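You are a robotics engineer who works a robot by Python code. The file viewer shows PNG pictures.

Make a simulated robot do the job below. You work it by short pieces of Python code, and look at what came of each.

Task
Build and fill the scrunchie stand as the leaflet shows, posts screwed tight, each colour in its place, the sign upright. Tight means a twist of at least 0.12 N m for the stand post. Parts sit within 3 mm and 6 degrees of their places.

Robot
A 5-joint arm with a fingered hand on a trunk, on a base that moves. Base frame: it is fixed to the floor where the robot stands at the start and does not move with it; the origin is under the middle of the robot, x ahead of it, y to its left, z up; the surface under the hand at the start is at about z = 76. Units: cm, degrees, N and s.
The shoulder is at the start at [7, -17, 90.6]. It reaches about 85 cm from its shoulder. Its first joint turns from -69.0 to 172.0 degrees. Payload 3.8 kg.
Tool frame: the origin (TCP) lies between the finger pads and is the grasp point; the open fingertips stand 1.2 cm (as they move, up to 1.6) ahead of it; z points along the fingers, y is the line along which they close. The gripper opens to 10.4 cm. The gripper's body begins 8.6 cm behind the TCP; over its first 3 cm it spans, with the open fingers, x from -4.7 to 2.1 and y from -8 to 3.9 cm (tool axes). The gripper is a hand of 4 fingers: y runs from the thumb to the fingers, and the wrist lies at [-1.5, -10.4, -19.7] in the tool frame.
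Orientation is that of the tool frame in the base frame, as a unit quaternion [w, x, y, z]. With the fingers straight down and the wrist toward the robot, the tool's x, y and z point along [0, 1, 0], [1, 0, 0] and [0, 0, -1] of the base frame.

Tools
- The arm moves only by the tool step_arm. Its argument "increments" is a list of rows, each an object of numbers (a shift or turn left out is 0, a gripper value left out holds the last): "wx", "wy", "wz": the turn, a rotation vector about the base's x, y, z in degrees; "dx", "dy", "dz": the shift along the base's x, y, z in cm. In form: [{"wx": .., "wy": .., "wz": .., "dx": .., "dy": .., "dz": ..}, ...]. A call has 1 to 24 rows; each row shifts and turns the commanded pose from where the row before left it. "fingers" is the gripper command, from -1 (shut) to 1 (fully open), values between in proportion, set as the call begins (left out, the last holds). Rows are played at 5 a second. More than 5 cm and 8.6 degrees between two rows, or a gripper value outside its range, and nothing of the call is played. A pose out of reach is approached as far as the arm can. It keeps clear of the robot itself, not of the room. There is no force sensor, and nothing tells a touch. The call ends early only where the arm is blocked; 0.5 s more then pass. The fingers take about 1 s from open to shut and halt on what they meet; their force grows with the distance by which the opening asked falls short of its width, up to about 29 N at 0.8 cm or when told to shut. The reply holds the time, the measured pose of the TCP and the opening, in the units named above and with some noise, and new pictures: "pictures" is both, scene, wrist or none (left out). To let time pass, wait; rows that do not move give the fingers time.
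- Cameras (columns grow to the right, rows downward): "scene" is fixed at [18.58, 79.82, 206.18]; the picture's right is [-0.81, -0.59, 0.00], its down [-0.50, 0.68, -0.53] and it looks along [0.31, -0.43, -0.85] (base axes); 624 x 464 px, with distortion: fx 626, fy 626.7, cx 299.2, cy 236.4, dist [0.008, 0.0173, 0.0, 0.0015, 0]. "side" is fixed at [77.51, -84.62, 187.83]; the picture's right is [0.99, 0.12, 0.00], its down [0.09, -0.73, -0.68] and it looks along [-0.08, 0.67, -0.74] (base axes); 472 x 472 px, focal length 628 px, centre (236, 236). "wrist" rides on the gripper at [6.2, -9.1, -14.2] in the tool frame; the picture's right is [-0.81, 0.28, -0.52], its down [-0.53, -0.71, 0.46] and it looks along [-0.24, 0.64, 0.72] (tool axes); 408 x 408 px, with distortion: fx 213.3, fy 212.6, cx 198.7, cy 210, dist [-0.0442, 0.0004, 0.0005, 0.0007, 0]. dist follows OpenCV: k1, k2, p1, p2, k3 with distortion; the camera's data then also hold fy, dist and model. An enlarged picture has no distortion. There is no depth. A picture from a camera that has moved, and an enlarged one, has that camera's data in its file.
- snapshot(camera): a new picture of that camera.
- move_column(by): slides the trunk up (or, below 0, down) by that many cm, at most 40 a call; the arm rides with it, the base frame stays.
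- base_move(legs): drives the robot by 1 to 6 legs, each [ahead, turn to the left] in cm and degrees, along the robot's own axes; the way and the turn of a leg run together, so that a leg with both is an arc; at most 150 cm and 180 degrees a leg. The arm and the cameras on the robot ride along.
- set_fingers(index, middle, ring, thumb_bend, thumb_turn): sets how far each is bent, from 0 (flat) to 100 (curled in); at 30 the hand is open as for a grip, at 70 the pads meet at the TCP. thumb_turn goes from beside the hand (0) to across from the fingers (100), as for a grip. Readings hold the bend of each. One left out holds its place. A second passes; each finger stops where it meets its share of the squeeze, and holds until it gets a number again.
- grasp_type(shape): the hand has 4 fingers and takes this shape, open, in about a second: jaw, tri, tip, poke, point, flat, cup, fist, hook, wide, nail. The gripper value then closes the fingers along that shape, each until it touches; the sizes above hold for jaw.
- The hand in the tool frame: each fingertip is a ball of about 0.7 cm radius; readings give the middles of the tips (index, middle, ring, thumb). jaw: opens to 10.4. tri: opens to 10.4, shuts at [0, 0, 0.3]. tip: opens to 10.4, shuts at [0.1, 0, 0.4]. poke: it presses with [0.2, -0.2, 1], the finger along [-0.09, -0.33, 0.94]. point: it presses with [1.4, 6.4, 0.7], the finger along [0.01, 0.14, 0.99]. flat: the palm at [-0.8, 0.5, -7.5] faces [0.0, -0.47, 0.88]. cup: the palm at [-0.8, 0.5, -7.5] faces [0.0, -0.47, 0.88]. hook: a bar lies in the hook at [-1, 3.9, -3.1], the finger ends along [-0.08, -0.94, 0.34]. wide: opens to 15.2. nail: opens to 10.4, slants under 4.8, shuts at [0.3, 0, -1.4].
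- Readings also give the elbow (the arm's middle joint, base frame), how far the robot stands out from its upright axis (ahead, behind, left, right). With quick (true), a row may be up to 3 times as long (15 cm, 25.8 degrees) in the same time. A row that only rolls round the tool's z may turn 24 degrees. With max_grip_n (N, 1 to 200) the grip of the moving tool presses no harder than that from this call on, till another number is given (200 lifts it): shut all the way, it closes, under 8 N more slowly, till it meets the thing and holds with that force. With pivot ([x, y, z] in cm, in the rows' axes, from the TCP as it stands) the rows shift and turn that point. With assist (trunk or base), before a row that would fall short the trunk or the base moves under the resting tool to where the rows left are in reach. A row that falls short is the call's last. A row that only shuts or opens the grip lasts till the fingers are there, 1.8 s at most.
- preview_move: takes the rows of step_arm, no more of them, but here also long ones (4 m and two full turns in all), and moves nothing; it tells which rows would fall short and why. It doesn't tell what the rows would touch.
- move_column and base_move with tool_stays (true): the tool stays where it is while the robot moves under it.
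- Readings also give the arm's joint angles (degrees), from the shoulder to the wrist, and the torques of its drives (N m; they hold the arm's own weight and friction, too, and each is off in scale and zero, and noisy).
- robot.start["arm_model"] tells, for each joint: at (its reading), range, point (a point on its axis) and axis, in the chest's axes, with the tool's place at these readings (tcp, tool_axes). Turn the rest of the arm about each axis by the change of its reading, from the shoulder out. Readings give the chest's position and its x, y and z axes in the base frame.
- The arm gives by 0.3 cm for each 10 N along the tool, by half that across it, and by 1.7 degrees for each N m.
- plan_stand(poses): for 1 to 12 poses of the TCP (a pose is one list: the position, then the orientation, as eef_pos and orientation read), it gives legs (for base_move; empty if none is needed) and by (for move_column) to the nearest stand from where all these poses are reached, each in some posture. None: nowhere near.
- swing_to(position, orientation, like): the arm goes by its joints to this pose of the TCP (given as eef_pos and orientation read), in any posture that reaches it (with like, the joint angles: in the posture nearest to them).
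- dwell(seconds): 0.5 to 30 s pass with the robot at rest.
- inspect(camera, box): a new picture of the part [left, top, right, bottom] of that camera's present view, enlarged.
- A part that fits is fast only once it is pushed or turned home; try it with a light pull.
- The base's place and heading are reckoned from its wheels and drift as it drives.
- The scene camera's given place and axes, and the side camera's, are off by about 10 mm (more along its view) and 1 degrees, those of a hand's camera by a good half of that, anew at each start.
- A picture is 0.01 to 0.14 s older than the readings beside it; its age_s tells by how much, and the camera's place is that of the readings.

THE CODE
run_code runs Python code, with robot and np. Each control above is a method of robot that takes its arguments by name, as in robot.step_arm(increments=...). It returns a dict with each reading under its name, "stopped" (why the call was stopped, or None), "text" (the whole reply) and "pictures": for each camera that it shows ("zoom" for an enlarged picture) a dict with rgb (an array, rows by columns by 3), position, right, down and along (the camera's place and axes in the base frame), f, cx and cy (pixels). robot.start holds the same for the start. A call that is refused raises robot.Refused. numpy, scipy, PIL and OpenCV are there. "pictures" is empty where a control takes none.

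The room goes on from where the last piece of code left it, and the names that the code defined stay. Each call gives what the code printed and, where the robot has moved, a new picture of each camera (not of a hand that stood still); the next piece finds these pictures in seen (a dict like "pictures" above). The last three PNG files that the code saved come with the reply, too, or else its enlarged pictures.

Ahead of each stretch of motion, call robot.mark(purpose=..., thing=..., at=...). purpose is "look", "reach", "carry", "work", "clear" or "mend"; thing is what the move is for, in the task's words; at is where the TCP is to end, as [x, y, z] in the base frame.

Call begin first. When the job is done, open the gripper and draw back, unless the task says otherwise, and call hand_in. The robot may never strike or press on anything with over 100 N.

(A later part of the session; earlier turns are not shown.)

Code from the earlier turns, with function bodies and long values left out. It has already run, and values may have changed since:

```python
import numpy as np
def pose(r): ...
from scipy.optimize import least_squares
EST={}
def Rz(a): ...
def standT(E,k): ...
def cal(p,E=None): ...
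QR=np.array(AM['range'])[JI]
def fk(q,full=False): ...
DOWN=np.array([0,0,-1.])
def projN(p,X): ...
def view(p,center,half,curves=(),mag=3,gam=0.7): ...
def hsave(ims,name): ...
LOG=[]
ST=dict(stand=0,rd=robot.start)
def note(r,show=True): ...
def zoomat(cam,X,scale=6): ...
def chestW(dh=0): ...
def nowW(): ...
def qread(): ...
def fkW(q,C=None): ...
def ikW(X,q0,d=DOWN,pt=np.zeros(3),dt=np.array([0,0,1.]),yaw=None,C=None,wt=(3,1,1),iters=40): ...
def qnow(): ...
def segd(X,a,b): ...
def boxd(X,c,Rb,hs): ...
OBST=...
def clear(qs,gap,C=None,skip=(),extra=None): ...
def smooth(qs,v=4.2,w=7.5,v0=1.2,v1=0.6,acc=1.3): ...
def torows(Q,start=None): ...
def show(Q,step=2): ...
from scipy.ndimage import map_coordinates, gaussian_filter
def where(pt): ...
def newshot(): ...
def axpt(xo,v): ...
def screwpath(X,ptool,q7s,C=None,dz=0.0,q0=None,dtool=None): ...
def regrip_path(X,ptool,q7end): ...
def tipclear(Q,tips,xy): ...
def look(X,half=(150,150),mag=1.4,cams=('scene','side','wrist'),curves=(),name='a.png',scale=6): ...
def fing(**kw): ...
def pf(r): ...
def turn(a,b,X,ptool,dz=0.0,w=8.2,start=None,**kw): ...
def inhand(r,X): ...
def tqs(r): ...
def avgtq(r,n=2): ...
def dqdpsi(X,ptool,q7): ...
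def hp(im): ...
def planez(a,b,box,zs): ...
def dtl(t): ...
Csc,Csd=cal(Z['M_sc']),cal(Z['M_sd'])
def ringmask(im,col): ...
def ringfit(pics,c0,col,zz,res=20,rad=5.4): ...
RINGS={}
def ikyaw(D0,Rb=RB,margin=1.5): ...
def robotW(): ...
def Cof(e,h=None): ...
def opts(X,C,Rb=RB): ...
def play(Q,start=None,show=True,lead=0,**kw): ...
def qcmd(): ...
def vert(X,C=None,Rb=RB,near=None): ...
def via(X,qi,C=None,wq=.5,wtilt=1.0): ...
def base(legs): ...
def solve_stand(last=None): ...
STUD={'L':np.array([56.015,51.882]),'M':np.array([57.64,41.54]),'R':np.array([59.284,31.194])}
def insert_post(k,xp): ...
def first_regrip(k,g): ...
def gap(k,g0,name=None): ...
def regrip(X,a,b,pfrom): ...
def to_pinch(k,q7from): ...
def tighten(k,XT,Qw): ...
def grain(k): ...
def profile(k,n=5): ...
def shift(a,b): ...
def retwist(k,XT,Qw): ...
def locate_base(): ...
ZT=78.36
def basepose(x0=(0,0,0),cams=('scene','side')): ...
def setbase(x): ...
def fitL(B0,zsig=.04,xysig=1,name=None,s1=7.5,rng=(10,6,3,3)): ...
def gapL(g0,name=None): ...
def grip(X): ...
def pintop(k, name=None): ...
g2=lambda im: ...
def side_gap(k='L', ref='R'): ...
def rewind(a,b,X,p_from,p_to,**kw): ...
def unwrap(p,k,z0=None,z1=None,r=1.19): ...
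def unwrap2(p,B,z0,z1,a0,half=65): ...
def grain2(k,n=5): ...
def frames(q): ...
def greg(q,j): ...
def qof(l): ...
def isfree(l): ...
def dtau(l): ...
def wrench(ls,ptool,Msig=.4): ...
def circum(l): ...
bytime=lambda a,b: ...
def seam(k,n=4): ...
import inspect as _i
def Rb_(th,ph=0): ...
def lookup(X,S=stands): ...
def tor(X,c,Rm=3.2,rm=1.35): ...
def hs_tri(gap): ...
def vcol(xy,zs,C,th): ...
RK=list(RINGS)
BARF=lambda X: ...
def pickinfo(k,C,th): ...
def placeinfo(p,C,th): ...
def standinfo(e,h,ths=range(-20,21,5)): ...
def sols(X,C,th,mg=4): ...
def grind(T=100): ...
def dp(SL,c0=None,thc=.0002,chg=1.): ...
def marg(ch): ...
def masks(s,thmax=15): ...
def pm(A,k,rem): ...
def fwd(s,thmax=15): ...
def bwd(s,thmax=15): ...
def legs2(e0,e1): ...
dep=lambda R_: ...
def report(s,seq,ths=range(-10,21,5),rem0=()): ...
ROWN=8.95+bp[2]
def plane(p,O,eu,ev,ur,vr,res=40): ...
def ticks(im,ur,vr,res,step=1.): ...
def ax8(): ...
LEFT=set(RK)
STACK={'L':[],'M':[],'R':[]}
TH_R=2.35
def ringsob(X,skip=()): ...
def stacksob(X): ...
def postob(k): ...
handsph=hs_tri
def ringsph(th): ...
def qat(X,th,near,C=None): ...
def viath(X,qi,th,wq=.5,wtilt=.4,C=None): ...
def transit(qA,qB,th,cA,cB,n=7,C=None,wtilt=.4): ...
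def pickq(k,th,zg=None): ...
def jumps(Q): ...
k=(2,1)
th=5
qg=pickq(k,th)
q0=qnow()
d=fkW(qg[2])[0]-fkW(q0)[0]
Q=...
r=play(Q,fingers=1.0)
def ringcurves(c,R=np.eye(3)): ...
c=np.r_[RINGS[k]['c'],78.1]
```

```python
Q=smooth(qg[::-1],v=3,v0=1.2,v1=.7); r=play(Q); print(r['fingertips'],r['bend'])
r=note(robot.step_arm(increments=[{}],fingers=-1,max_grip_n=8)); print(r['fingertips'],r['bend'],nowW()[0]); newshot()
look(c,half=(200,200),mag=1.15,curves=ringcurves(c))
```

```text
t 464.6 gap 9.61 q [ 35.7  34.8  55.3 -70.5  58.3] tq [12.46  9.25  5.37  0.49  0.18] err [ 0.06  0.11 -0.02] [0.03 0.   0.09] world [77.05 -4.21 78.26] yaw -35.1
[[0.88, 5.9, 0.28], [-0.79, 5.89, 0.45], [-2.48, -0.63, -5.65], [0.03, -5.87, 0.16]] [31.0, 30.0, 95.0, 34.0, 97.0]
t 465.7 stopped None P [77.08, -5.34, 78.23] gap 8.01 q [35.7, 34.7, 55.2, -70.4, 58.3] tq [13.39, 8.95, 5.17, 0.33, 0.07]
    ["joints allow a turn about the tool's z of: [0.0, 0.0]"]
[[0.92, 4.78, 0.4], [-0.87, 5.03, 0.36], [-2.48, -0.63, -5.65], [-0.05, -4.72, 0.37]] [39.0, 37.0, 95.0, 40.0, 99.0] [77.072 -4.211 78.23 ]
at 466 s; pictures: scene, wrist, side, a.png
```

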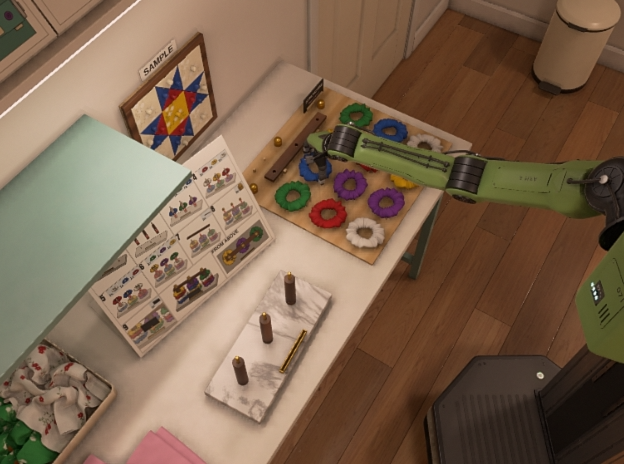

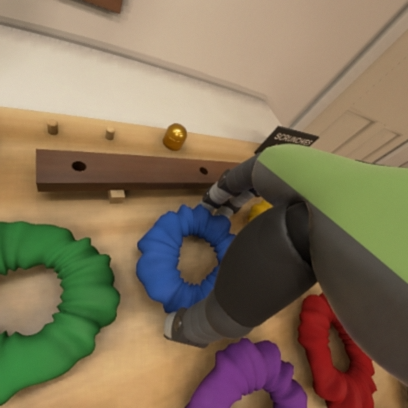

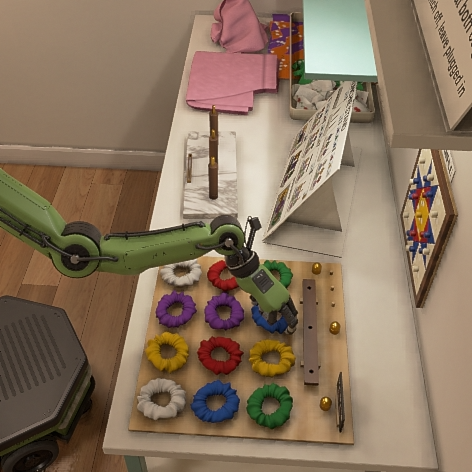

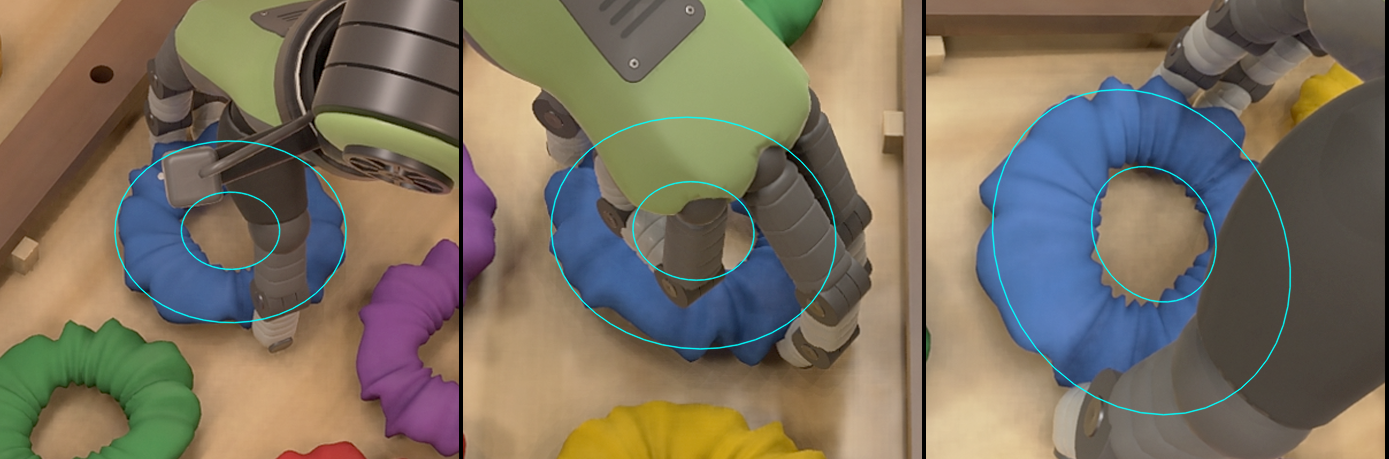

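```python
def torpts(o,c,nrm,Rm,rm,n=48,inner=True):
    u=np.cross(nrm,[1.,0,0]); u/=np.linalg.norm(u); w=np.cross(nrm,u); a=np.linspace(0,2*np.pi,n,endpoint=False)[:,None]
    rad=u*np.cos(a)+w*np.sin(a); t=np.cross(nrm,rad); cc=c+Rm*rad; v=cc-o; v/=np.linalg.norm(v,axis=1)[:,None]
    N=np.cross(t,v); N/=np.linalg.norm(N,axis=1)[:,None]; N*=np.sign((N*rad).sum(1))[:,None]
    return (np.vstack([cc+rm*N,cc-rm*N]),np.vstack([N,-N])) if inner else (cc+rm*N,N)
def hidden(o,P,S):
    """points hidden from o by spheres S"""
    v=P-o; L_=np.linalg.norm(v,axis=1); v=v/L_[:,None]; w=S[None,:,:3]-o; t=(w*v[:,None]).sum(2); d=np.sqrt(np.maximum((w*w).sum(2)-t*t,0))
    return ((d<S[None,:,3])&(t<L_[:,None]+.3)&(t>0)).any(1)
def handW(pad=.35):
    l=ST['rd']; P,R=nowW(); S=hs_tri(l['finger_gap']); D=[]
    for a,b in[(0,1),(1,2),(2,3),(4,5),(5,6),(6,7),(8,9),(10,11),(11,12),(12,13),(13,15),(3,14),(7,14),(14,15),(15,16),(16,17)]:
        D+=[S[a]+(S[b]-S[a])*s for s in np.linspace(0,1,5)]
    D=np.array(D+[S[18]]); q=qread(); _,_,pts,_=fk(q,True); c,Rc=chestW(); A=[np.r_[c+Rc@(pts[2]+(pts[3]-pts[2])*s),4.8] for s in np.linspace(0,1,8)]+[np.r_[c+Rc@(pts[1]+(pts[2]-pts[1])*s),6] for s in np.linspace(0,1,8)]
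    return np.vstack([np.c_[P+D[:,:3]@R.T,D[:,3]+pad],A])
def postS(): return np.array([[*STUD[k],z_,1.45 if z_<88.6 else .6] for k in 'LMR' for z_ in np.arange(78.6,91.2,.6)])
def torfit(pics,c0,n0=(0,0),Rm=3.1,rm=1.25,pri=(1,1,.05,.02,.02,.001,.001),occ=None,inner=True,name=None,rng=(.7,.45,.35)):
    x0=np.r_[c0,n0,Rm,rm].astype(float); x=x0.copy(); nr=lambda x:np.r_[x[3],x[4],1]/np.linalg.norm([x[3],x[4],1]); G=[]
    for p in pics:
        im=gaussian_filter(p['rgb'].astype(float),(1,1,0))+12; L_=np.log(im); G.append(np.dstack([L_-L_.mean(2,keepdims=True),.3*L_.mean(2)]))
    for R_ in rng:
        tg=[]
        for p,g in zip(pics,G):
            P,N=torpts(p['position'],x[:3],nr(x),x[5],x[6],96,inner); s=np.arange(-R_,R_+.001,.025); xy=projN(p,(P[:,None]+s[None,:,None]*N[:,None]).reshape(-1,3)).reshape(len(P),len(s),2)
            I=np.stack([map_coordinates(g[...,c],[xy[...,1],xy[...,0]],order=1,mode='nearest') for c in range(4)],-1); D=np.linalg.norm(np.gradient(I,axis=1),axis=2)
            j=(D*np.exp(-.5*(s/R_)**2)).argmax(1); h,w=g.shape[:2]; uv=xy[np.arange(len(j)),j]; ok=(j>0)&(j<len(s)-1)&(uv[:,0]>3)&(uv[:,0]<w-3)&(uv[:,1]>3)&(uv[:,1]<h-3)&(D[np.arange(len(j)),j]>.008)
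            if occ is not None: ok&=~hidden(p['position'],P,occ[occ[:,3]>0] if p['cam']!='wrist' else occ[(np.linalg.norm(occ[:,:3]-p['position'],axis=1)>occ[:,3]+2)])
            tg.append((P+s[j][:,None]*N,N,ok))
        def f(x): return np.concatenate([(((torpts(p['position'],x[:3],nr(x),x[5],x[6],96,inner)[0]-t)*N).sum(1))[ok]/.15 for p,(t,N,ok) in zip(pics,tg)]+[(x-x0)/np.array(pri)])
        x=least_squares(f,x,loss='soft_l1').x
    if name: hsave([view(p,x[:3],(200,200),[[q] for q in t[ok]]+np.split(torpts(p['position'],x[:3],nr(x),x[5],x[6],96,inner)[0],2 if inner else 1),1.15) for p,(t,N,ok) in zip(pics,tg)],name)
    return x,[int(t[2].sum()) for t in tg]
XS={}
for kk in RK:
    x,n=torfit([dict(Csc,cam='scene'),dict(Csd,cam='side')],np.r_[RINGS[kk]['c'],78.1],pri=(1,1,1,.02,.02,1,1)); XS[kk]=x; print(kk,(x[:2]-RINGS[kk]['c']).round(2),x[2:].round(2),n)
print(np.mean(list(XS.values()),0))
```

```text
(0, 0) [0.1  0.03] [78.1  -0.01 -0.01  3.09  1.23] [176, 180]
(0, 1) [-0.01 -0.04] [78.07 -0.    0.    3.06  1.23] [179, 186]
(0, 2) [ 0.06 -0.06] [78.04 -0.01  0.    3.03  1.24] [185, 182]
(0, 3) [ 0.09 -0.03] [78.16 -0.01  0.03  3.11  1.27] [174, 186]
(1, 0) [-0.04 -0.02] [78.08 -0.   -0.01  3.08  1.19] [182, 180]
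(1, 1) [-0.01  0.08] [78.04  0.05  0.01  3.02  1.24] [177, 176]
(1, 2) [-0.    0.01] [78.    0.    0.01  3.08  1.21] [172, 184]
(1, 3) [0.06 0.03] [78.04 -0.   -0.    3.08  1.19] [179, 181]
(2, 0) [-0.01 -0.03] [78.    0.02  0.01  3.06  1.22] [182, 180]
(2, 1) [ 0.04 -0.04] [78.09  0.01  0.01  3.04  1.23] [182, 179]
(2, 2) [-0.06  0.03] [78.03 -0.04 -0.01  3.08  1.2 ] [188, 188]
(2, 3) [-0.02 -0.04] [78.09  0.05 -0.    3.11  1.18] [187, 169]
[ 66.978 -10.239  78.062   0.005   0.003   3.07    1.218]
at 466 s; pictures: none, as the robot has not moved
```

```python
for kk in RK: RINGS[kk]['c']=RINGS[kk]['c']+.5*(XS[kk][:2]-RINGS[kk]['c'])
TH_R=2.4
def heldring(th,name='a.png',cams=('scene','side','wrist')):
    newshot(); P,R=nowW(); c0=P+R@ST.get('rp',Rb_(th).T@[0,0,-.2]); n0=R@(Rb_(th).T@[0,0,1.])
    pics=[zoomat(c_,c0,6 if c_!='wrist' else 2.5) for c_ in cams]; pics=[cal(p) for p in pics if p is not None]
    occ=np.vstack([handW(),postS()]); x,n=torfit(pics,c0,n0[:2],3.07,1.22,(1,1,.3,.05,.05,.01,.01),occ,name=name)
    xw,_=torfit([p for p in pics if p['cam']=='wrist'],c0,n0[:2],3.07,1.22,(1,1,.04,.02,.02,.01,.01),occ)
    rp=R.T@(x[:3]-P); print('ring',x[:3].round(2),'tilt',np.degrees(x[3:5]).round(1),n,'in hand',rp.round(2),'wrist only',(R.T@(xw[:3]-P)).round(2)); return x,rp
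x,rp=heldring(th)
def qatp(X,th,near,pt):
    q,ep,et,_=ikW(X,near,DOWN,pt=pt,dt=Rb_(th).T@DOWN,wt=(5,1,1))
    if ep>.03 or et>.3: print('  ik residual',np.round(X,1),round(ep,2),round(et,2))
    return q
ZH=93.1
def carrypath(k,p,th,rp,qg,up=9,bow=(0,0),hB=5):
    qh=qatp([*STUD[p],ZH],th,max(placeinfo(p,chestW(),th),key=marg)[-1][1],rp); q0=qg[0]
    A=fkW(qg[2])[0]; d=fkW(qh)[0]-A
    qs=qg+transit(qg[2],qh,th,np.array([bow[0],bow[1],up+(d[2]-10)])+d*[.22,.12,0],np.array([0,0,hB])-d*[.15,.3,0])+[qh]
    Q=smooth(qs,v=4.7,w=8.2,v0=1.,v1=.8); ex=ringsph(th)
    print(clear(Q[1:],8.,extra=ex,skip=('table',)),jumps(Q)); return Q
Q=carrypath(k,'L',th,rp,qg); show(Q,1)
```

```text
ring [76.93 -4.13 78.21] tilt [-5.1  2.1] [40, 32, 138] in hand [-0.02 -0.16  0.01] wrist only [-0.04 -0.08  0.21]
{'rings': (3.0, 0, 29), 'bar': (3.4, 0, 0), 'board': (4.1, 0, 21), 'R': (2.8, 9, 26), 'M': (2.1, 11, 23), 'L': (1.1, 14, 22)} (array([3.2, 4.2, 5.9, 7.2, 5.5]), np.float64(8.2))
18 [[77.0, -4.3, 79.8, 5.0], [76.8, -4.0, 82.4, 4.9], [75.4, -1.4, 85.0, 3.5], [73.7, 2.1, 87.2, 4.4], [72.0, 5.9, 89.0, 7.5], [70.3, 9.8, 90.4, 11.0], [68.7, 13.8, 91.7, 14.1], [67.2, 17.9, 92.8, 16.0], [65.5, 22.0, 93.5, 17.8], [64.0, 26.2, 94.2, 18.5], [62.4, 30.4, 94.6, 18.4], [61.0, 34.7, 94.9, 16.5], [59.6, 38.9, 94.7, 13.7], [58.5, 42.6, 94.5, 10.2], [57.6, 45.7, 94.3, 7.4], [57.0, 48.1, 93.8, 5.7], [56.6, 49.9, 93.4, 5.1], [56.3, 50.9, 93.1, 5.0]]
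at 466 s; pictures: a.png
```

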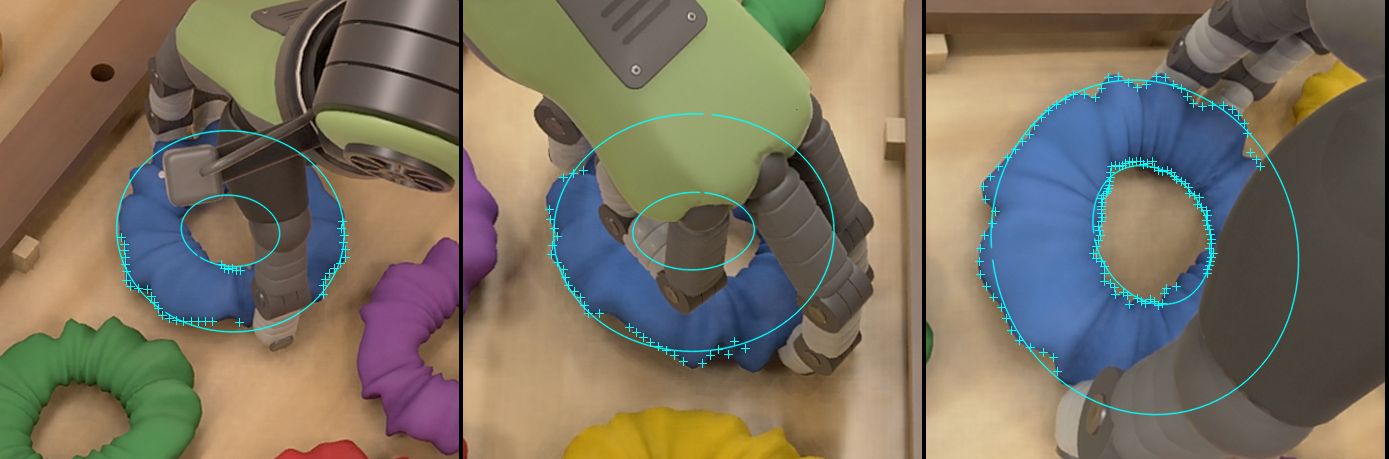

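```python
def ringinhand(k,th):
    l=ST['rd']; f=np.array(l['fingertips']); P,R=ST['cmdW'] if 'cmdW' in ST else nowW(); Rr=4.85
    y0=.5*(np.mean(f[:2,1]-np.sqrt(Rr**2-f[:2,0]**2))+f[3,1]+Rr); v=R.T@(np.r_[RINGS[k]['c'],78.06]-P); return np.array([v[0],y0,v[2]])
def avgW(ls):
    Rm,t=standT(EST,ST['stand']); return Rm@np.mean([l['eef_pos'] for l in ls],0)+t,nowW()[1]
ST['cmdW']=avgW(LOG[-2:]); rp=ringinhand(k,th); print(rp); ST['rp']=rp
def carrypath(k,p,th,rp,qg,up=9,bow=(0,0),hB=9):
    qh=qatp([*STUD[p],ZH],th,max(placeinfo(p,chestW(),th),key=marg)[-1][1],rp)
    A=fkW(qg[2])[0]; d=fkW(qh)[0]-A
    qs=qg+transit(qg[2],qh,th,np.array([bow[0],bow[1],up])+d*[.25,.15,0],np.array([0,0,hB])-d*[.1,.2,0],wtilt=.8)+[qh]
    Q=smooth(qs,v=4.7,w=8.2,v0=1.,v1=.8); ex=ringsph(th)
    print(clear(Q[1:],8.,extra=ex,skip=('table',)),jumps(Q)); return Q
Q=carrypath(k,'L',th,rp,qg); show(Q,2)
robot.mark(purpose='carry',thing='blue scrunchie',at=[*STUD['L'].round(1),83.9])
r=play(Q,start=ST['cmd']); print(r['fingertips']); LEFT.discard(k)
x,_=heldring(th); print(where(rp) if False else (nowW()[0]+nowW()[1]@rp).round(2),STUD['L'].round(2))
```

```text
[-0.123  0.134  0.175]
{'rings': (2.9, 0, 29), 'bar': (3.4, 0, 0), 'board': (4.0, 0, 21), 'R': (3.6, 9, 26), 'M': (3.6, 13, 29), 'L': (2.0, 15, 21)} (array([2.5, 4.3, 7. , 6. , 5.7]), np.float64(10.2))
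18 [[76.7, -3.9, 82.4, 4.9], [73.6, 2.6, 86.7, 3.7], [70.4, 10.2, 90.3, 5.1], [67.2, 18.3, 92.9, 7.4], [64.2, 26.4, 95.2, 8.4], [61.1, 34.8, 96.4, 8.4], [58.4, 42.9, 96.2, 6.1], [56.7, 48.3, 94.8, 5.1], [56.1, 50.8, 93.3, 5.0]]
t 470.0 gap 7.6 q [ 63.5 -12.7  45.  -72.2  -1.1] tq [18.79 -2.7   6.03  0.52  0.08] err [ 0.06 -0.11 -0.03] [-0.09 -0.05 -0.22] world [56.11 50.66 93.25] yaw 49.2
[[0.92, 4.78, 0.4], [-0.95, 4.97, 0.41], [-2.49, -0.4, -6.57], [0.02, -4.64, 0.25]]
ring [56.21 50.73 93.18] tilt [-2.6 -3.9] [131, 131, 129] in hand [-0.03  0.13  0.07] wrist only [-0.07  0.04  0.18]
[56.28 50.69 93.07] [56.22 50.8 ]
at 470 s; pictures: scene, wrist, side, a.png
```

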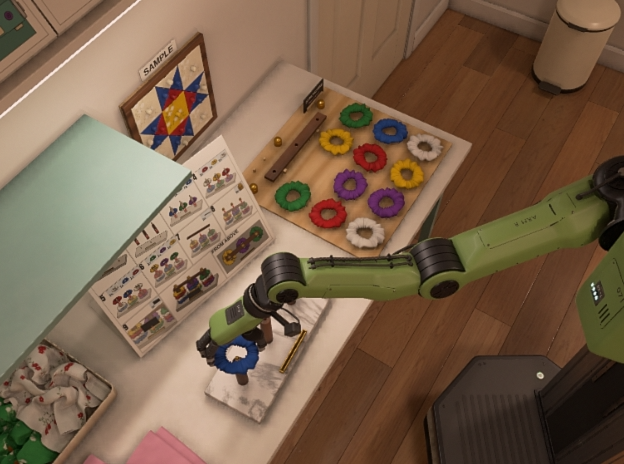

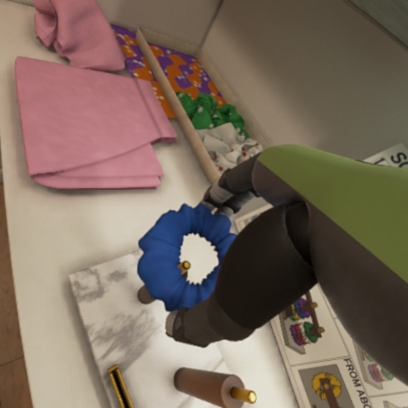

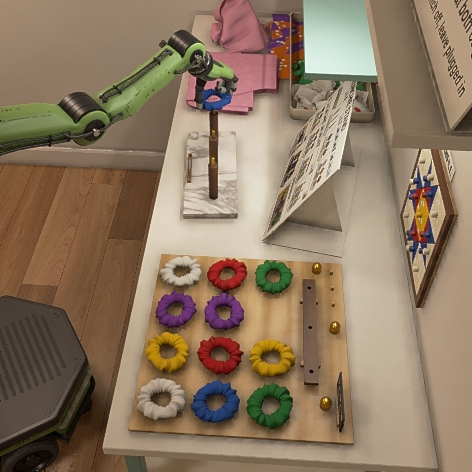

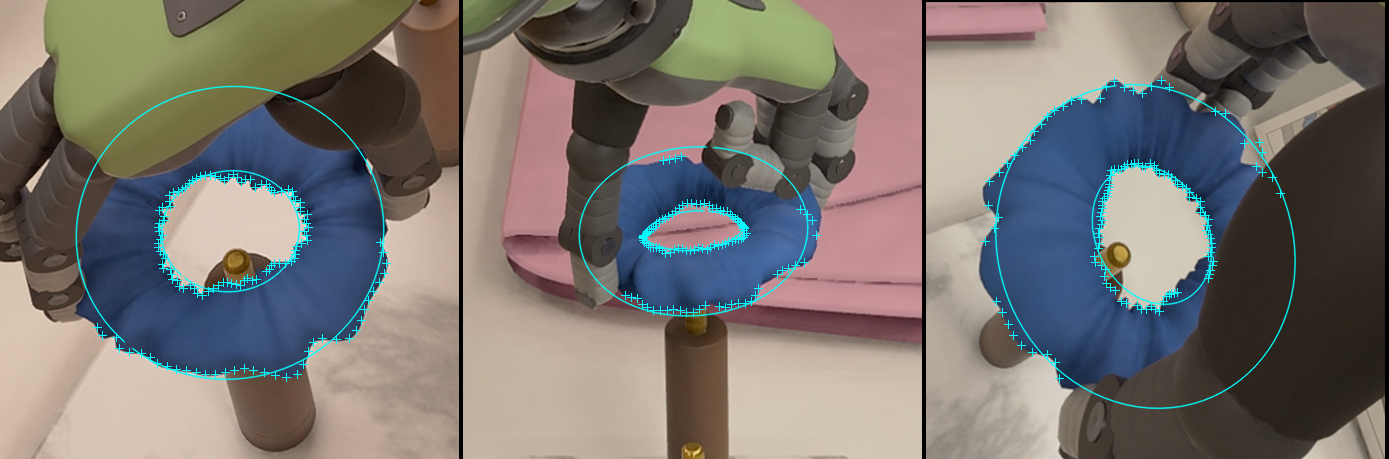

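```python
def downpath(p,th,rp,zr,off=(0,0)):
    q=qcmd(); qs=[q]; z0=(fkW(q)[0]+fkW(q)[1]@rp)[2]
    for z_ in np.linspace(z0,zr,5)[1:]: q=qatp([*(STUD[p]+off),z_],th,q,rp); qs.append(q)
    return smooth(qs,v=3.2,v0=1.2,v1=.7)
rp=np.array([-.07,.13,.17]); ST['rp']=rp
Q=downpath('L',th,rp,83.8); show(Q,1)
r=play(Q,start=ST['cmd']); x,_=heldring(th); print((nowW()[0]+nowW()[1]@rp).round(2),STUD['L'].round(2))
look([*STUD['L'],88],half=(220,220),mag=1.05,name='b.png')
```

```text
5 [[56.1, 50.7, 91.6, 5.0], [56.1, 50.7, 88.9, 5.0], [56.1, 50.7, 86.6, 5.0], [56.1, 50.8, 85.0, 5.0], [56.1, 50.7, 84.0, 5.0]]
t 471.3 gap 7.57 q [ 60.9 -12.   31.6 -56.4  -1.5] tq [19.78 -2.29  5.8   0.49  0.23] err [ 0.1  -0.01 -0.11] [-0.13  0.21 -0.17] world [56.2  50.73 83.87] yaw 48.8
ring [56.3  50.68 83.86] tilt [-3.5 -2.9] [107, 82, 88] in hand [-0.11  0.03  0.  ] wrist only [ 0.03 -0.02  0.2 ]
[56.32 50.79 83.69] [56.22 50.8 ]
at 471 s; pictures: scene, wrist, side, a.png, b.png
```

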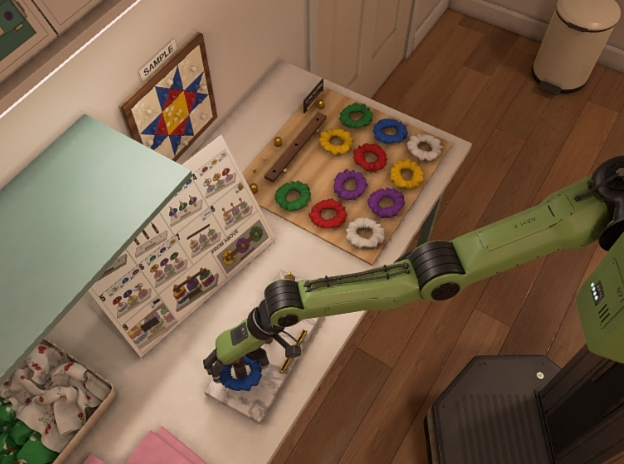

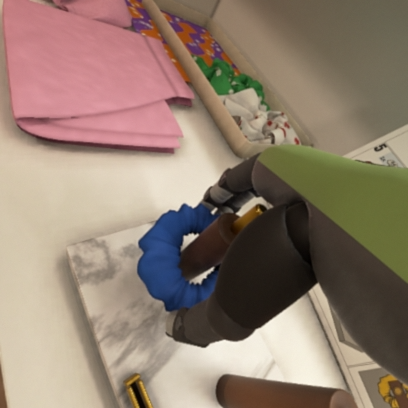

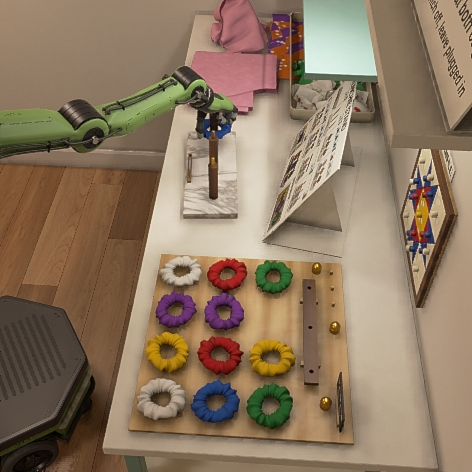

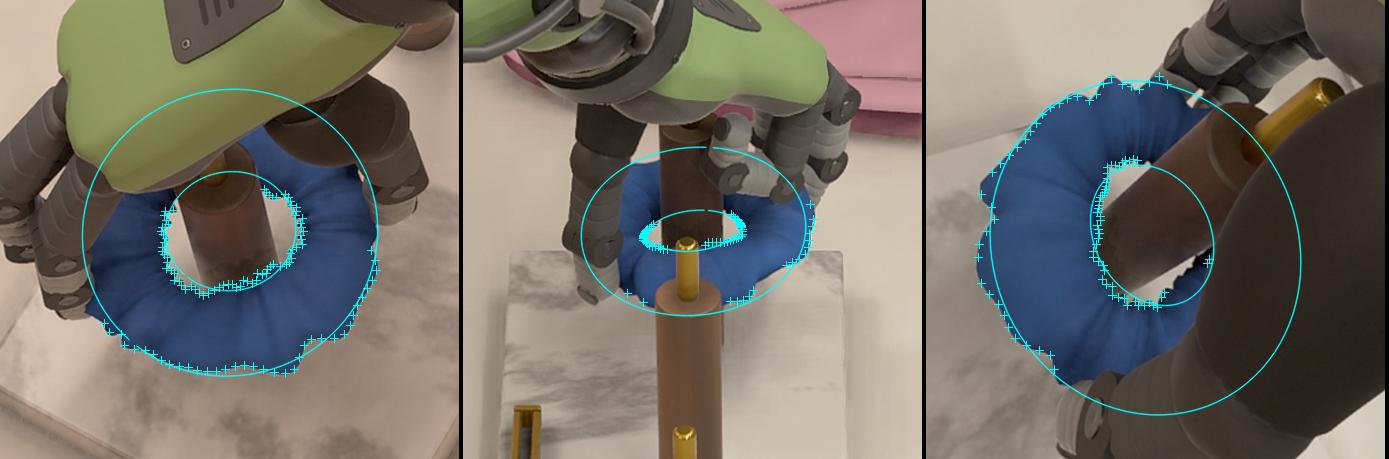

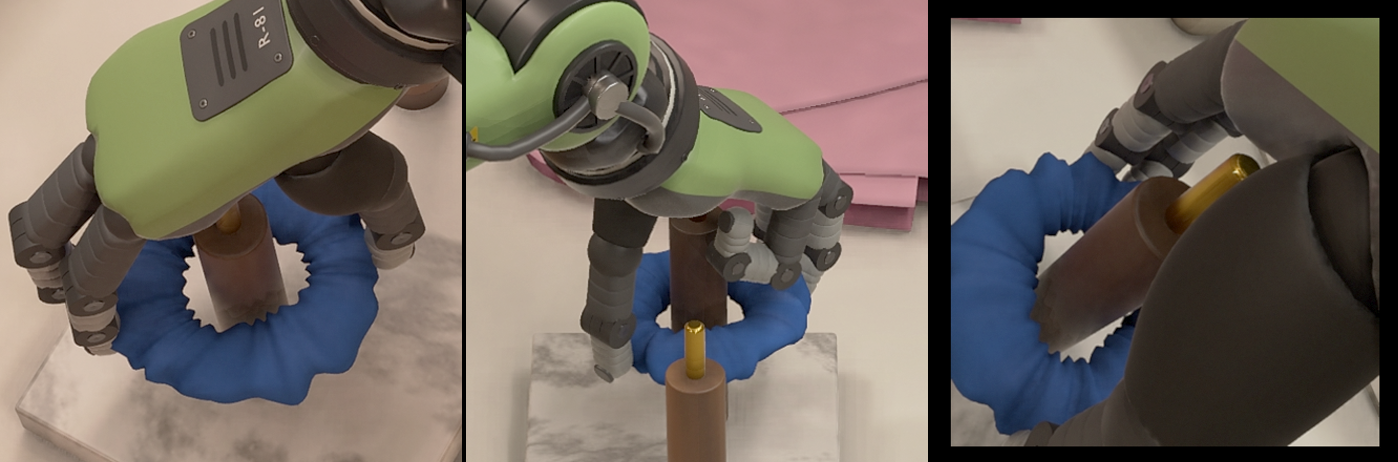

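```python
robot.mark(purpose='clear',thing='blue scrunchie',at=[*STUD['L'].round(1),94])
r=note(robot.step_arm(increments=[{}],fingers=1.0)); print(r['fingertips'],r['bend']); STACK['L'].append('blue')
def stackfit(p,i=None,name='a.png',cams=('scene','side','wrist')):
    newshot(); i=len(STACK[p])-1 if i is None else i; c0=np.r_[STUD[p],ZT+TH_R*(i+.5)]
    pics=[zoomat(c_,c0,6 if c_!='wrist' else 3) for c_ in cams]; pics=[cal(p_) for p_ in pics if p_ is not None]
    occ=np.vstack([handW(),postS()]); x,n=torfit(pics,c0,(0,0),3.07,1.22,(1,1,.3,.015,.015,.01,.01),occ,name=name)
    print(p,i,'ring off',(x[:3]-c0).round(2),'tilt',np.degrees(x[3:5]).round(1),n); return x
x=stackfit('L')
```

```text
t 472.8 stopped None P [57.28, 49.98, 83.91] gap 9.92 q [60.8, -12.0, 31.7, -56.5, -1.5] tq [18.89, -2.46, 5.96, 0.48, 0.05]
    ["joints allow a turn about the tool's z of: [0.0, 0.0]"]
[[0.84, 5.62, 0.4], [-0.97, 5.87, 0.39], [-2.46, -0.71, -5.53], [-0.04, -6.0, 0.08]] [32.0, 30.0, 95.0, 18.0, 98.0]
L 0 ring off [ 0.06  0.06 -0.09] tilt [-1.8 -0.5] [145, 91, 105]
at 473 s; pictures: scene, wrist, side, a.png
```

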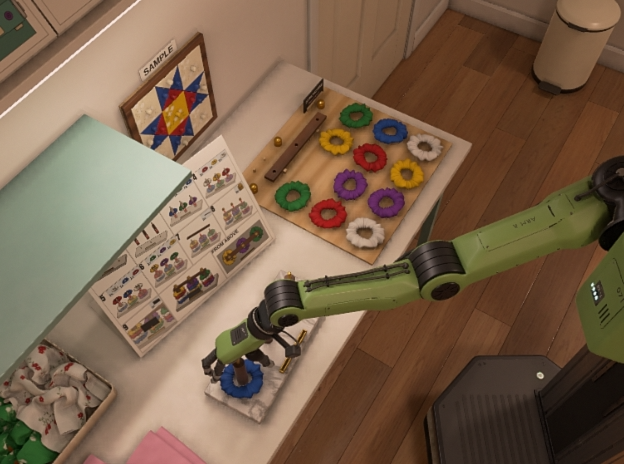

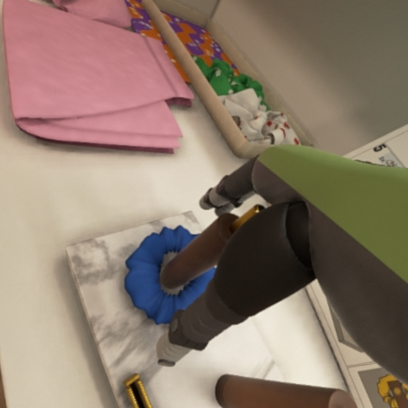

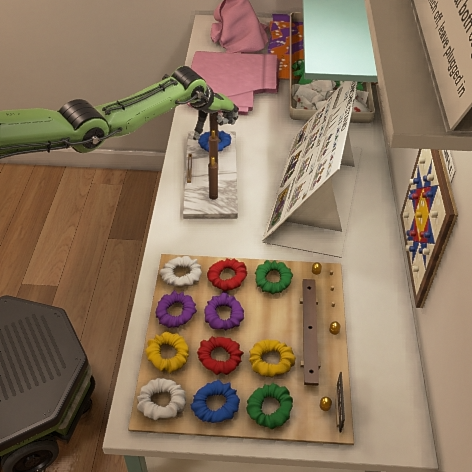

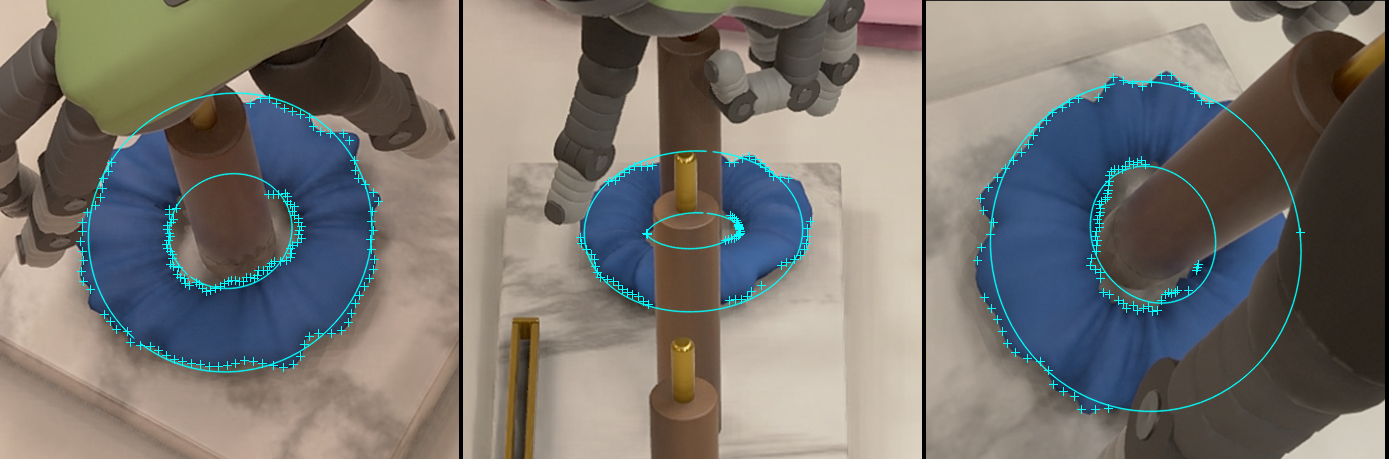

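```python
def reachpath(k,th,th0,p0,ztop=92.6,bow=(0,0),up=8,hB=8):
    ST['tgt']=k; qg=pickq(k,th); q=qcmd(); qs=[q]; P=fkW(q)[0]
    for z_ in np.linspace(P[2],ztop,3)[1:]: q=qat([P[0],P[1],z_],th0,q); qs.append(q)
    qa=qat([*RINGS[k]['c'],fkW(qg[2])[0][2]+1.2],th,qg[2]); d=fkW(qa)[0]-fkW(q)[0]
    qs+=transit(q,qa,.5*(th+th0),np.array([0,0,up])+d*[.1,.2,0],np.array([bow[0],bow[1],hB])-d*[.25,.15,0],wtilt=.3)+[qa]+qg[::-1]
    Q=smooth(qs,v=4.7,w=8.2,v0=1.4,v1=.6); n0=int(np.argmax([fkW(u)[0][2]>ztop-.5 for u in Q]))
    print('reach',clear(Q[n0:],10.2,skip=('table',)),clear(Q[:n0+1],10.2,skip=('table',p0)),jumps(Q)); return Q,qg
k=(2,0); Q,qg=reachpath(k,15,5,'L'); show(Q,1); print(robot.preview_move(increments=torows(Q,ST['cmd'])[:24])['text'][:200])
Qc=carrypath(k,'M',15,rp,qg); show(Qc,2)
```

```text
reach {'L': (4.6, 0, 0), 'M': (5.4, 2, 10), 'R': (3.7, 5, 10), 'leafsup': (4.4, 7, 0), 'leaflet': (3.4, 8, 0), 'rings': (0.9, 15, 10), 'bar': (0.4, 15, 0), 'board': (0.3, 15, 4), 'caps': (5.2, 15, 0)} {'M': (5.4, 0, 11), 'stacks': (4.6, 0, 4)} (array([3.5, 4.2, 5.6, 7.9, 6. ]), np.float64(10.5))
18 [[56.1, 50.8, 86.0, 5.0], [56.1, 50.7, 89.2, 5.0], [56.1, 50.3, 93.1, 5.8], [57.3, 46.9, 94.6, 8.3], [58.9, 42.7, 95.5, 10.6], [60.6, 38.5, 95.6, 12.9], [62.3, 34.3, 95.1, 14.2], [64.2, 30.3, 94.5, 13.9], [66.0, 26.2, 93.4, 13.1], [67.9, 22.2, 92.2, 11.6], [69.7, 18.3, 90.6, 10.5], [71.6, 14.5, 88.9, 10.1], [73.5, 10.8, 86.9, 10.9], [75.2, 7.9, 84.8, 11.8], [76.2, 6.4, 83.6, 14.8], [76.3, 6.2, 81.1, 15.0], [76.3, 6.2, 79.4, 15.0], [76.3, 6.2, 78.4, 15.0]]
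every row is in reach
fingertips at the last pose, as now bent (base frame): [[81.9, 3.2, 78.2], [81.3, 1.5, 77.8], [74.0, 2.1, 83.1], [71.3, 8.1, 78.3]]
{'rings': (3.0, 0, 29), 'bar': (3.5, 0, 0), 'board': (4.2, 0, 22), 'caps': (5.7, 0, 21), 'leaflet': (3.9, 2, 22), 'R': (3.6, 7, 26), 'M': (2.1, 12, 19), 'L': (5.9, 12, 22)} (array([1.9, 4.4, 6.8, 6.1, 5.1]), np.float64(17.5))
14 [[76.0, 6.5, 82.6, 14.9], [72.4, 11.8, 88.0, 13.6], [68.4, 18.5, 92.3, 13.3], [64.4, 25.8, 95.4, 14.0], [60.6, 33.2, 96.6, 14.8], [58.3, 38.2, 95.1, 15.0], [57.6, 40.4, 93.3, 15.0]]
at 473 s; pictures: scene, wrist, side
```

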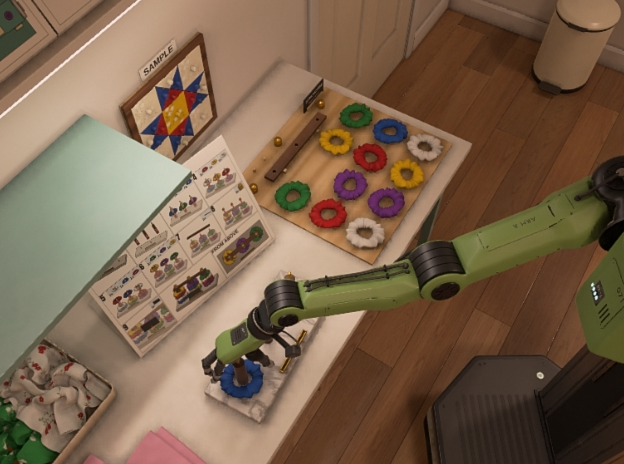

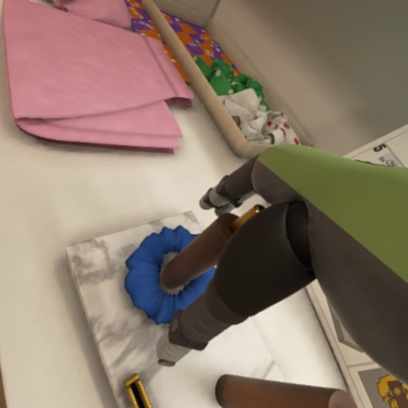

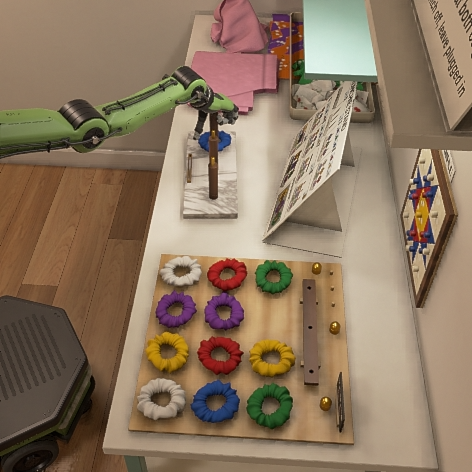

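```python
def pickq(k,th,zg=None):
    o=[ch for b,ch in pickinfo(k,chestW(),th) if not b&LEFT]
    if not o: print('  blocked by',[b&LEFT for b,ch in pickinfo(k,chestW(),th)]); o=[ch for b,ch in pickinfo(k,chestW(),th)]
    q=max(o,key=marg)[0][1]; zg=78.17+.7*abs(np.sin(np.radians(th))) if zg is None else zg; qs=[]
    for z_ in(zg,zg+1.8,zg+3.6): q=qatp([*RINGS[k]['c'],z_],th,q,np.array([0,.12,0])); qs.append(q)
    return qs
def doreach(k,th,Q):
    robot.mark(purpose='reach',thing=RINGS[k]['col']+' scrunchie',at=[*RINGS[k]['c'].round(1).tolist(),78.3])
    r=play(Q,start=ST['cmd'],fingers=1.0); assert not r['stopped']; f=np.array(r['fingertips']); print(f[[0,1,3],1])
    assert np.linalg.norm(pose(r)[0]-ST['cmd'][0])<.4
    r=note(robot.step_arm(increments=[{}],fingers=-1,max_grip_n=8),False); print('closed t',r['t'],r['finger_gap'],r['fingertips'])
    ST['cmdW']=avgW(LOG[-2:]); ST['rp']=ringinhand(k,th); print('in hand',ST['rp'].round(2)); assert 7.2<r['finger_gap']<8.7
def docarry(k,p,th,qg,**kw):
    Q=carrypath(k,p,th,ST['rp'],qg,**kw)
    robot.mark(purpose='carry',thing=RINGS[k]['col']+' scrunchie',at=[*STUD[p].round(1).tolist(),max(83.9,ZT+TH_R*(len(STACK[p])+.5)+.3)])
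    r=play(Q,start=ST['cmd']); print(r['fingertips']); LEFT.discard(k); ST['tgt']=None
    x,_=heldring(th); e=(nowW()[0]+nowW()[1]@ST['rp'])[:2]-STUD[p]; print('off: by camera',(x[:2]-STUD[p]).round(2),'by arm',e.round(2)); return x
th=15; Q,qg=reachpath(k,th,5,'L'); doreach(k,th,Q); x,_=heldring(th)
```

```text
reach {'L': (4.6, 0, 0), 'M': (5.3, 2, 10), 'R': (3.6, 5, 10), 'leaflet': (3.4, 8, 0), 'leafsup': (4.4, 7, 0), 'rings': (0.8, 15, 10), 'bar': (0.5, 15, 0), 'board': (0.2, 15, 4), 'caps': (5.2, 15, 0)} {'M': (5.4, 0, 11), 'stacks': (4.6, 0, 4)} (array([3.5, 4.2, 5.6, 7.9, 6. ]), np.float64(10.5))
t 476.8 gap 9.88 q [ 34.5  27.6  61.7 -66.3  61. ] tq [13.48  7.    5.64  0.41  0.06] err [ 0.06  0.1  -0.11] [ 0.1   0.18 -0.1 ] world [76.24  6.41 78.24] yaw -28.7
[ 5.64  5.87 -5.88]
closed t 478.1 9.11 [[0.95, 5.55, 0.41], [-0.93, 4.35, 0.35], [-2.46, -0.71, -5.53], [0.02, -5.68, 0.39]]
in hand [-0.14 -0.32  0.16]
Traceback (most recent call last):
  File "code144", line 18, in <module>
    th=15; Q,qg=reachpath(k,th,5,'L'); doreach(k,th,Q); x,_=heldring(th)
                                       ~~~~~~~^^^^^^^^
  File "code144", line 12, in doreach
    ST['cmdW']=avgW(LOG[-2:]); ST['rp']=ringinhand(k,th); print('in hand',ST['rp'].round(2)); assert 7.2<r['finger_gap']<8.7
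                                                                                                     ^^^^^^^^^^^^^^^^^^^^^^^
AssertionError
at 478 s; pictures: scene, wrist, side
```

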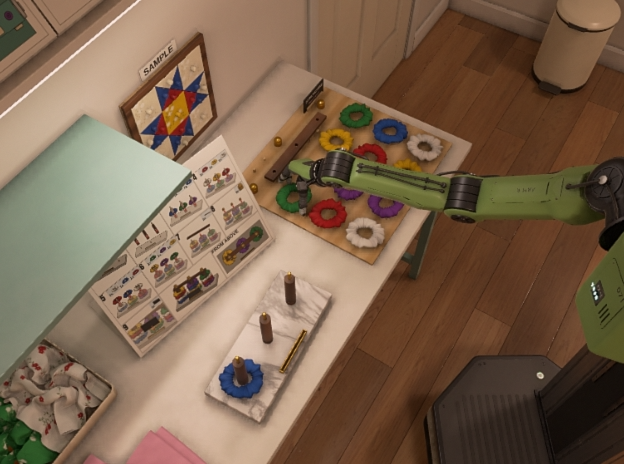

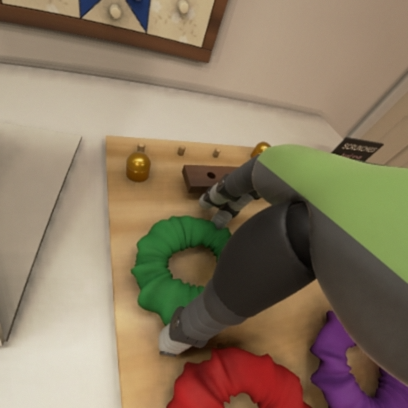

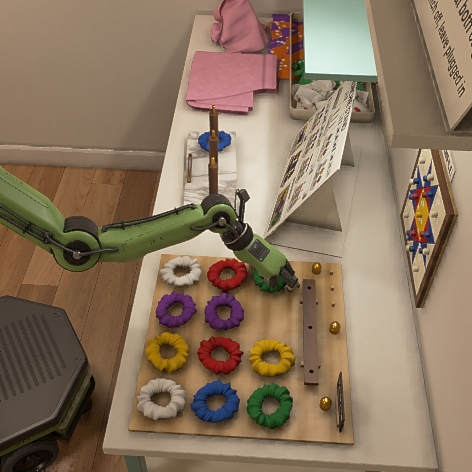

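```python
print(ST['rd']['text']); newshot(); c=np.r_[RINGS[k]['c'],78.06]; look(c,half=(230,230),mag=1.,curves=ringcurves(c),name='a.png')
P,R=nowW(); look(P+R@[0,5,0],half=(120,120),mag=1.9,name='b.png'); look(P+R@[0,-5.5,0],half=(120,120),mag=1.9,name='c.png')
```

```text
t: 478.1
eef_pos: [76.45, 5.25, 78.26]
orientation: [-0.067, 0.858, 0.497, 0.111]
finger_gap: 9.11
shape: tri
bend: [32.0, 42.0, 95.0, 32.0, 97.0]
fingertips: [[0.95, 5.55, 0.41], [-0.93, 4.35, 0.35], [-2.46, -0.71, -5.53], [0.02, -5.68, 0.39]]
joint angles: [34.5, 27.6, 0.0, 61.8, 0.0, -66.4, 61.1]
joint torques: [14.05, 6.44, 0.45, 4.34, -0.1, 0.35, -0.01]
elbow: [37.67, -5.4, 95.51]
joints allow a turn about the tool's z of: [0.0, 0.0]
trunk travel left (down, up): [-63.8, 30.2]
robot x, y, heading: [-2.95, 5.49, 35.9]
stands out: [68.5, 27.2, 30.9, 54.5]
chest position: [-2.91, 5.53, 118.55]
chest axes: [[0.8099, 0.5866, 0.0], [-0.5866, 0.8099, 0.0002], [0.0002, -0.0002, 1.0]]
at 478 s; pictures: a.png, b.png, c.png
```

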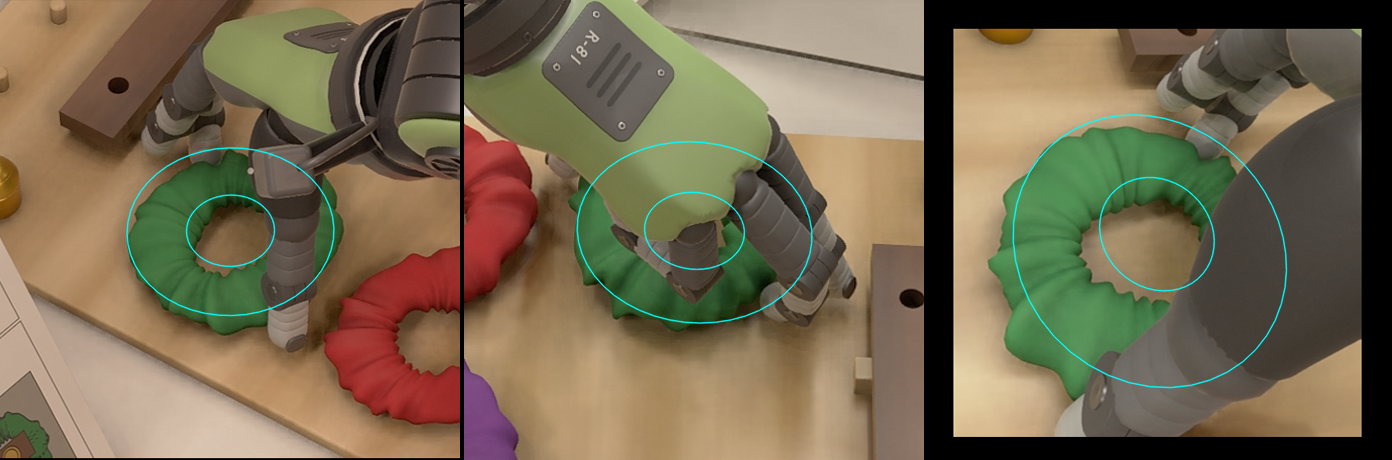

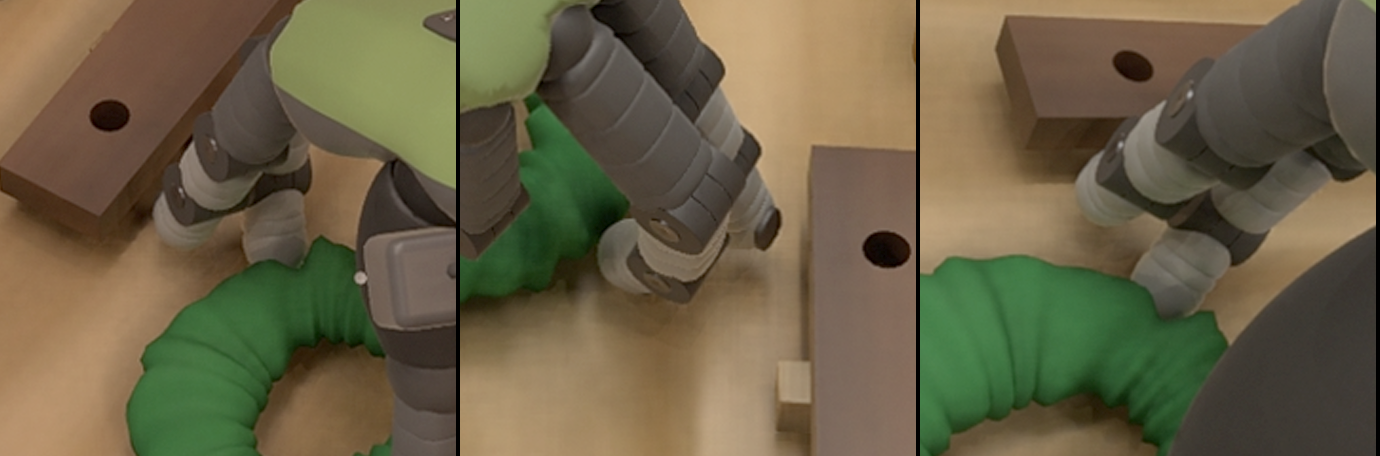

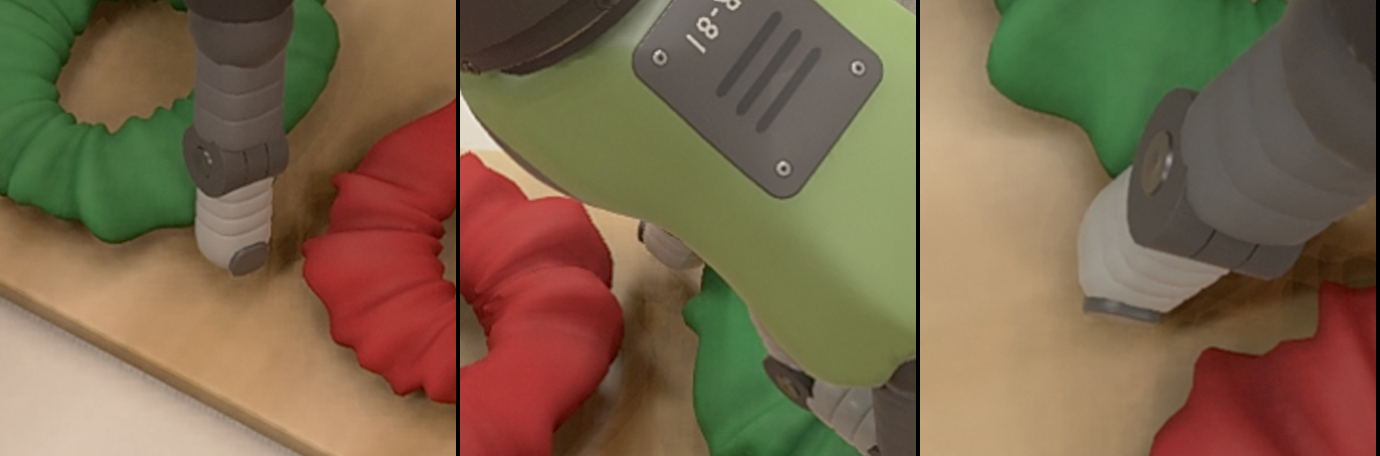

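```python
r=note(robot.step_arm(increments=[{}],fingers=-1,max_grip_n=12),False); print(r['t'],r['finger_gap'],r['bend'],r['fingertips']); newshot()
look(c,half=(230,230),mag=1.,curves=ringcurves(c),name='a.png')
```

```text
478.8 9.01 [37.0, 41.0, 97.0, 33.0, 98.0] [[0.79, 4.85, 0.62], [-0.89, 4.4, 0.43], [-2.59, -0.74, -5.94], [0.12, -5.15, 0.39]]
at 479 s; pictures: scene, wrist, side, a.png
```

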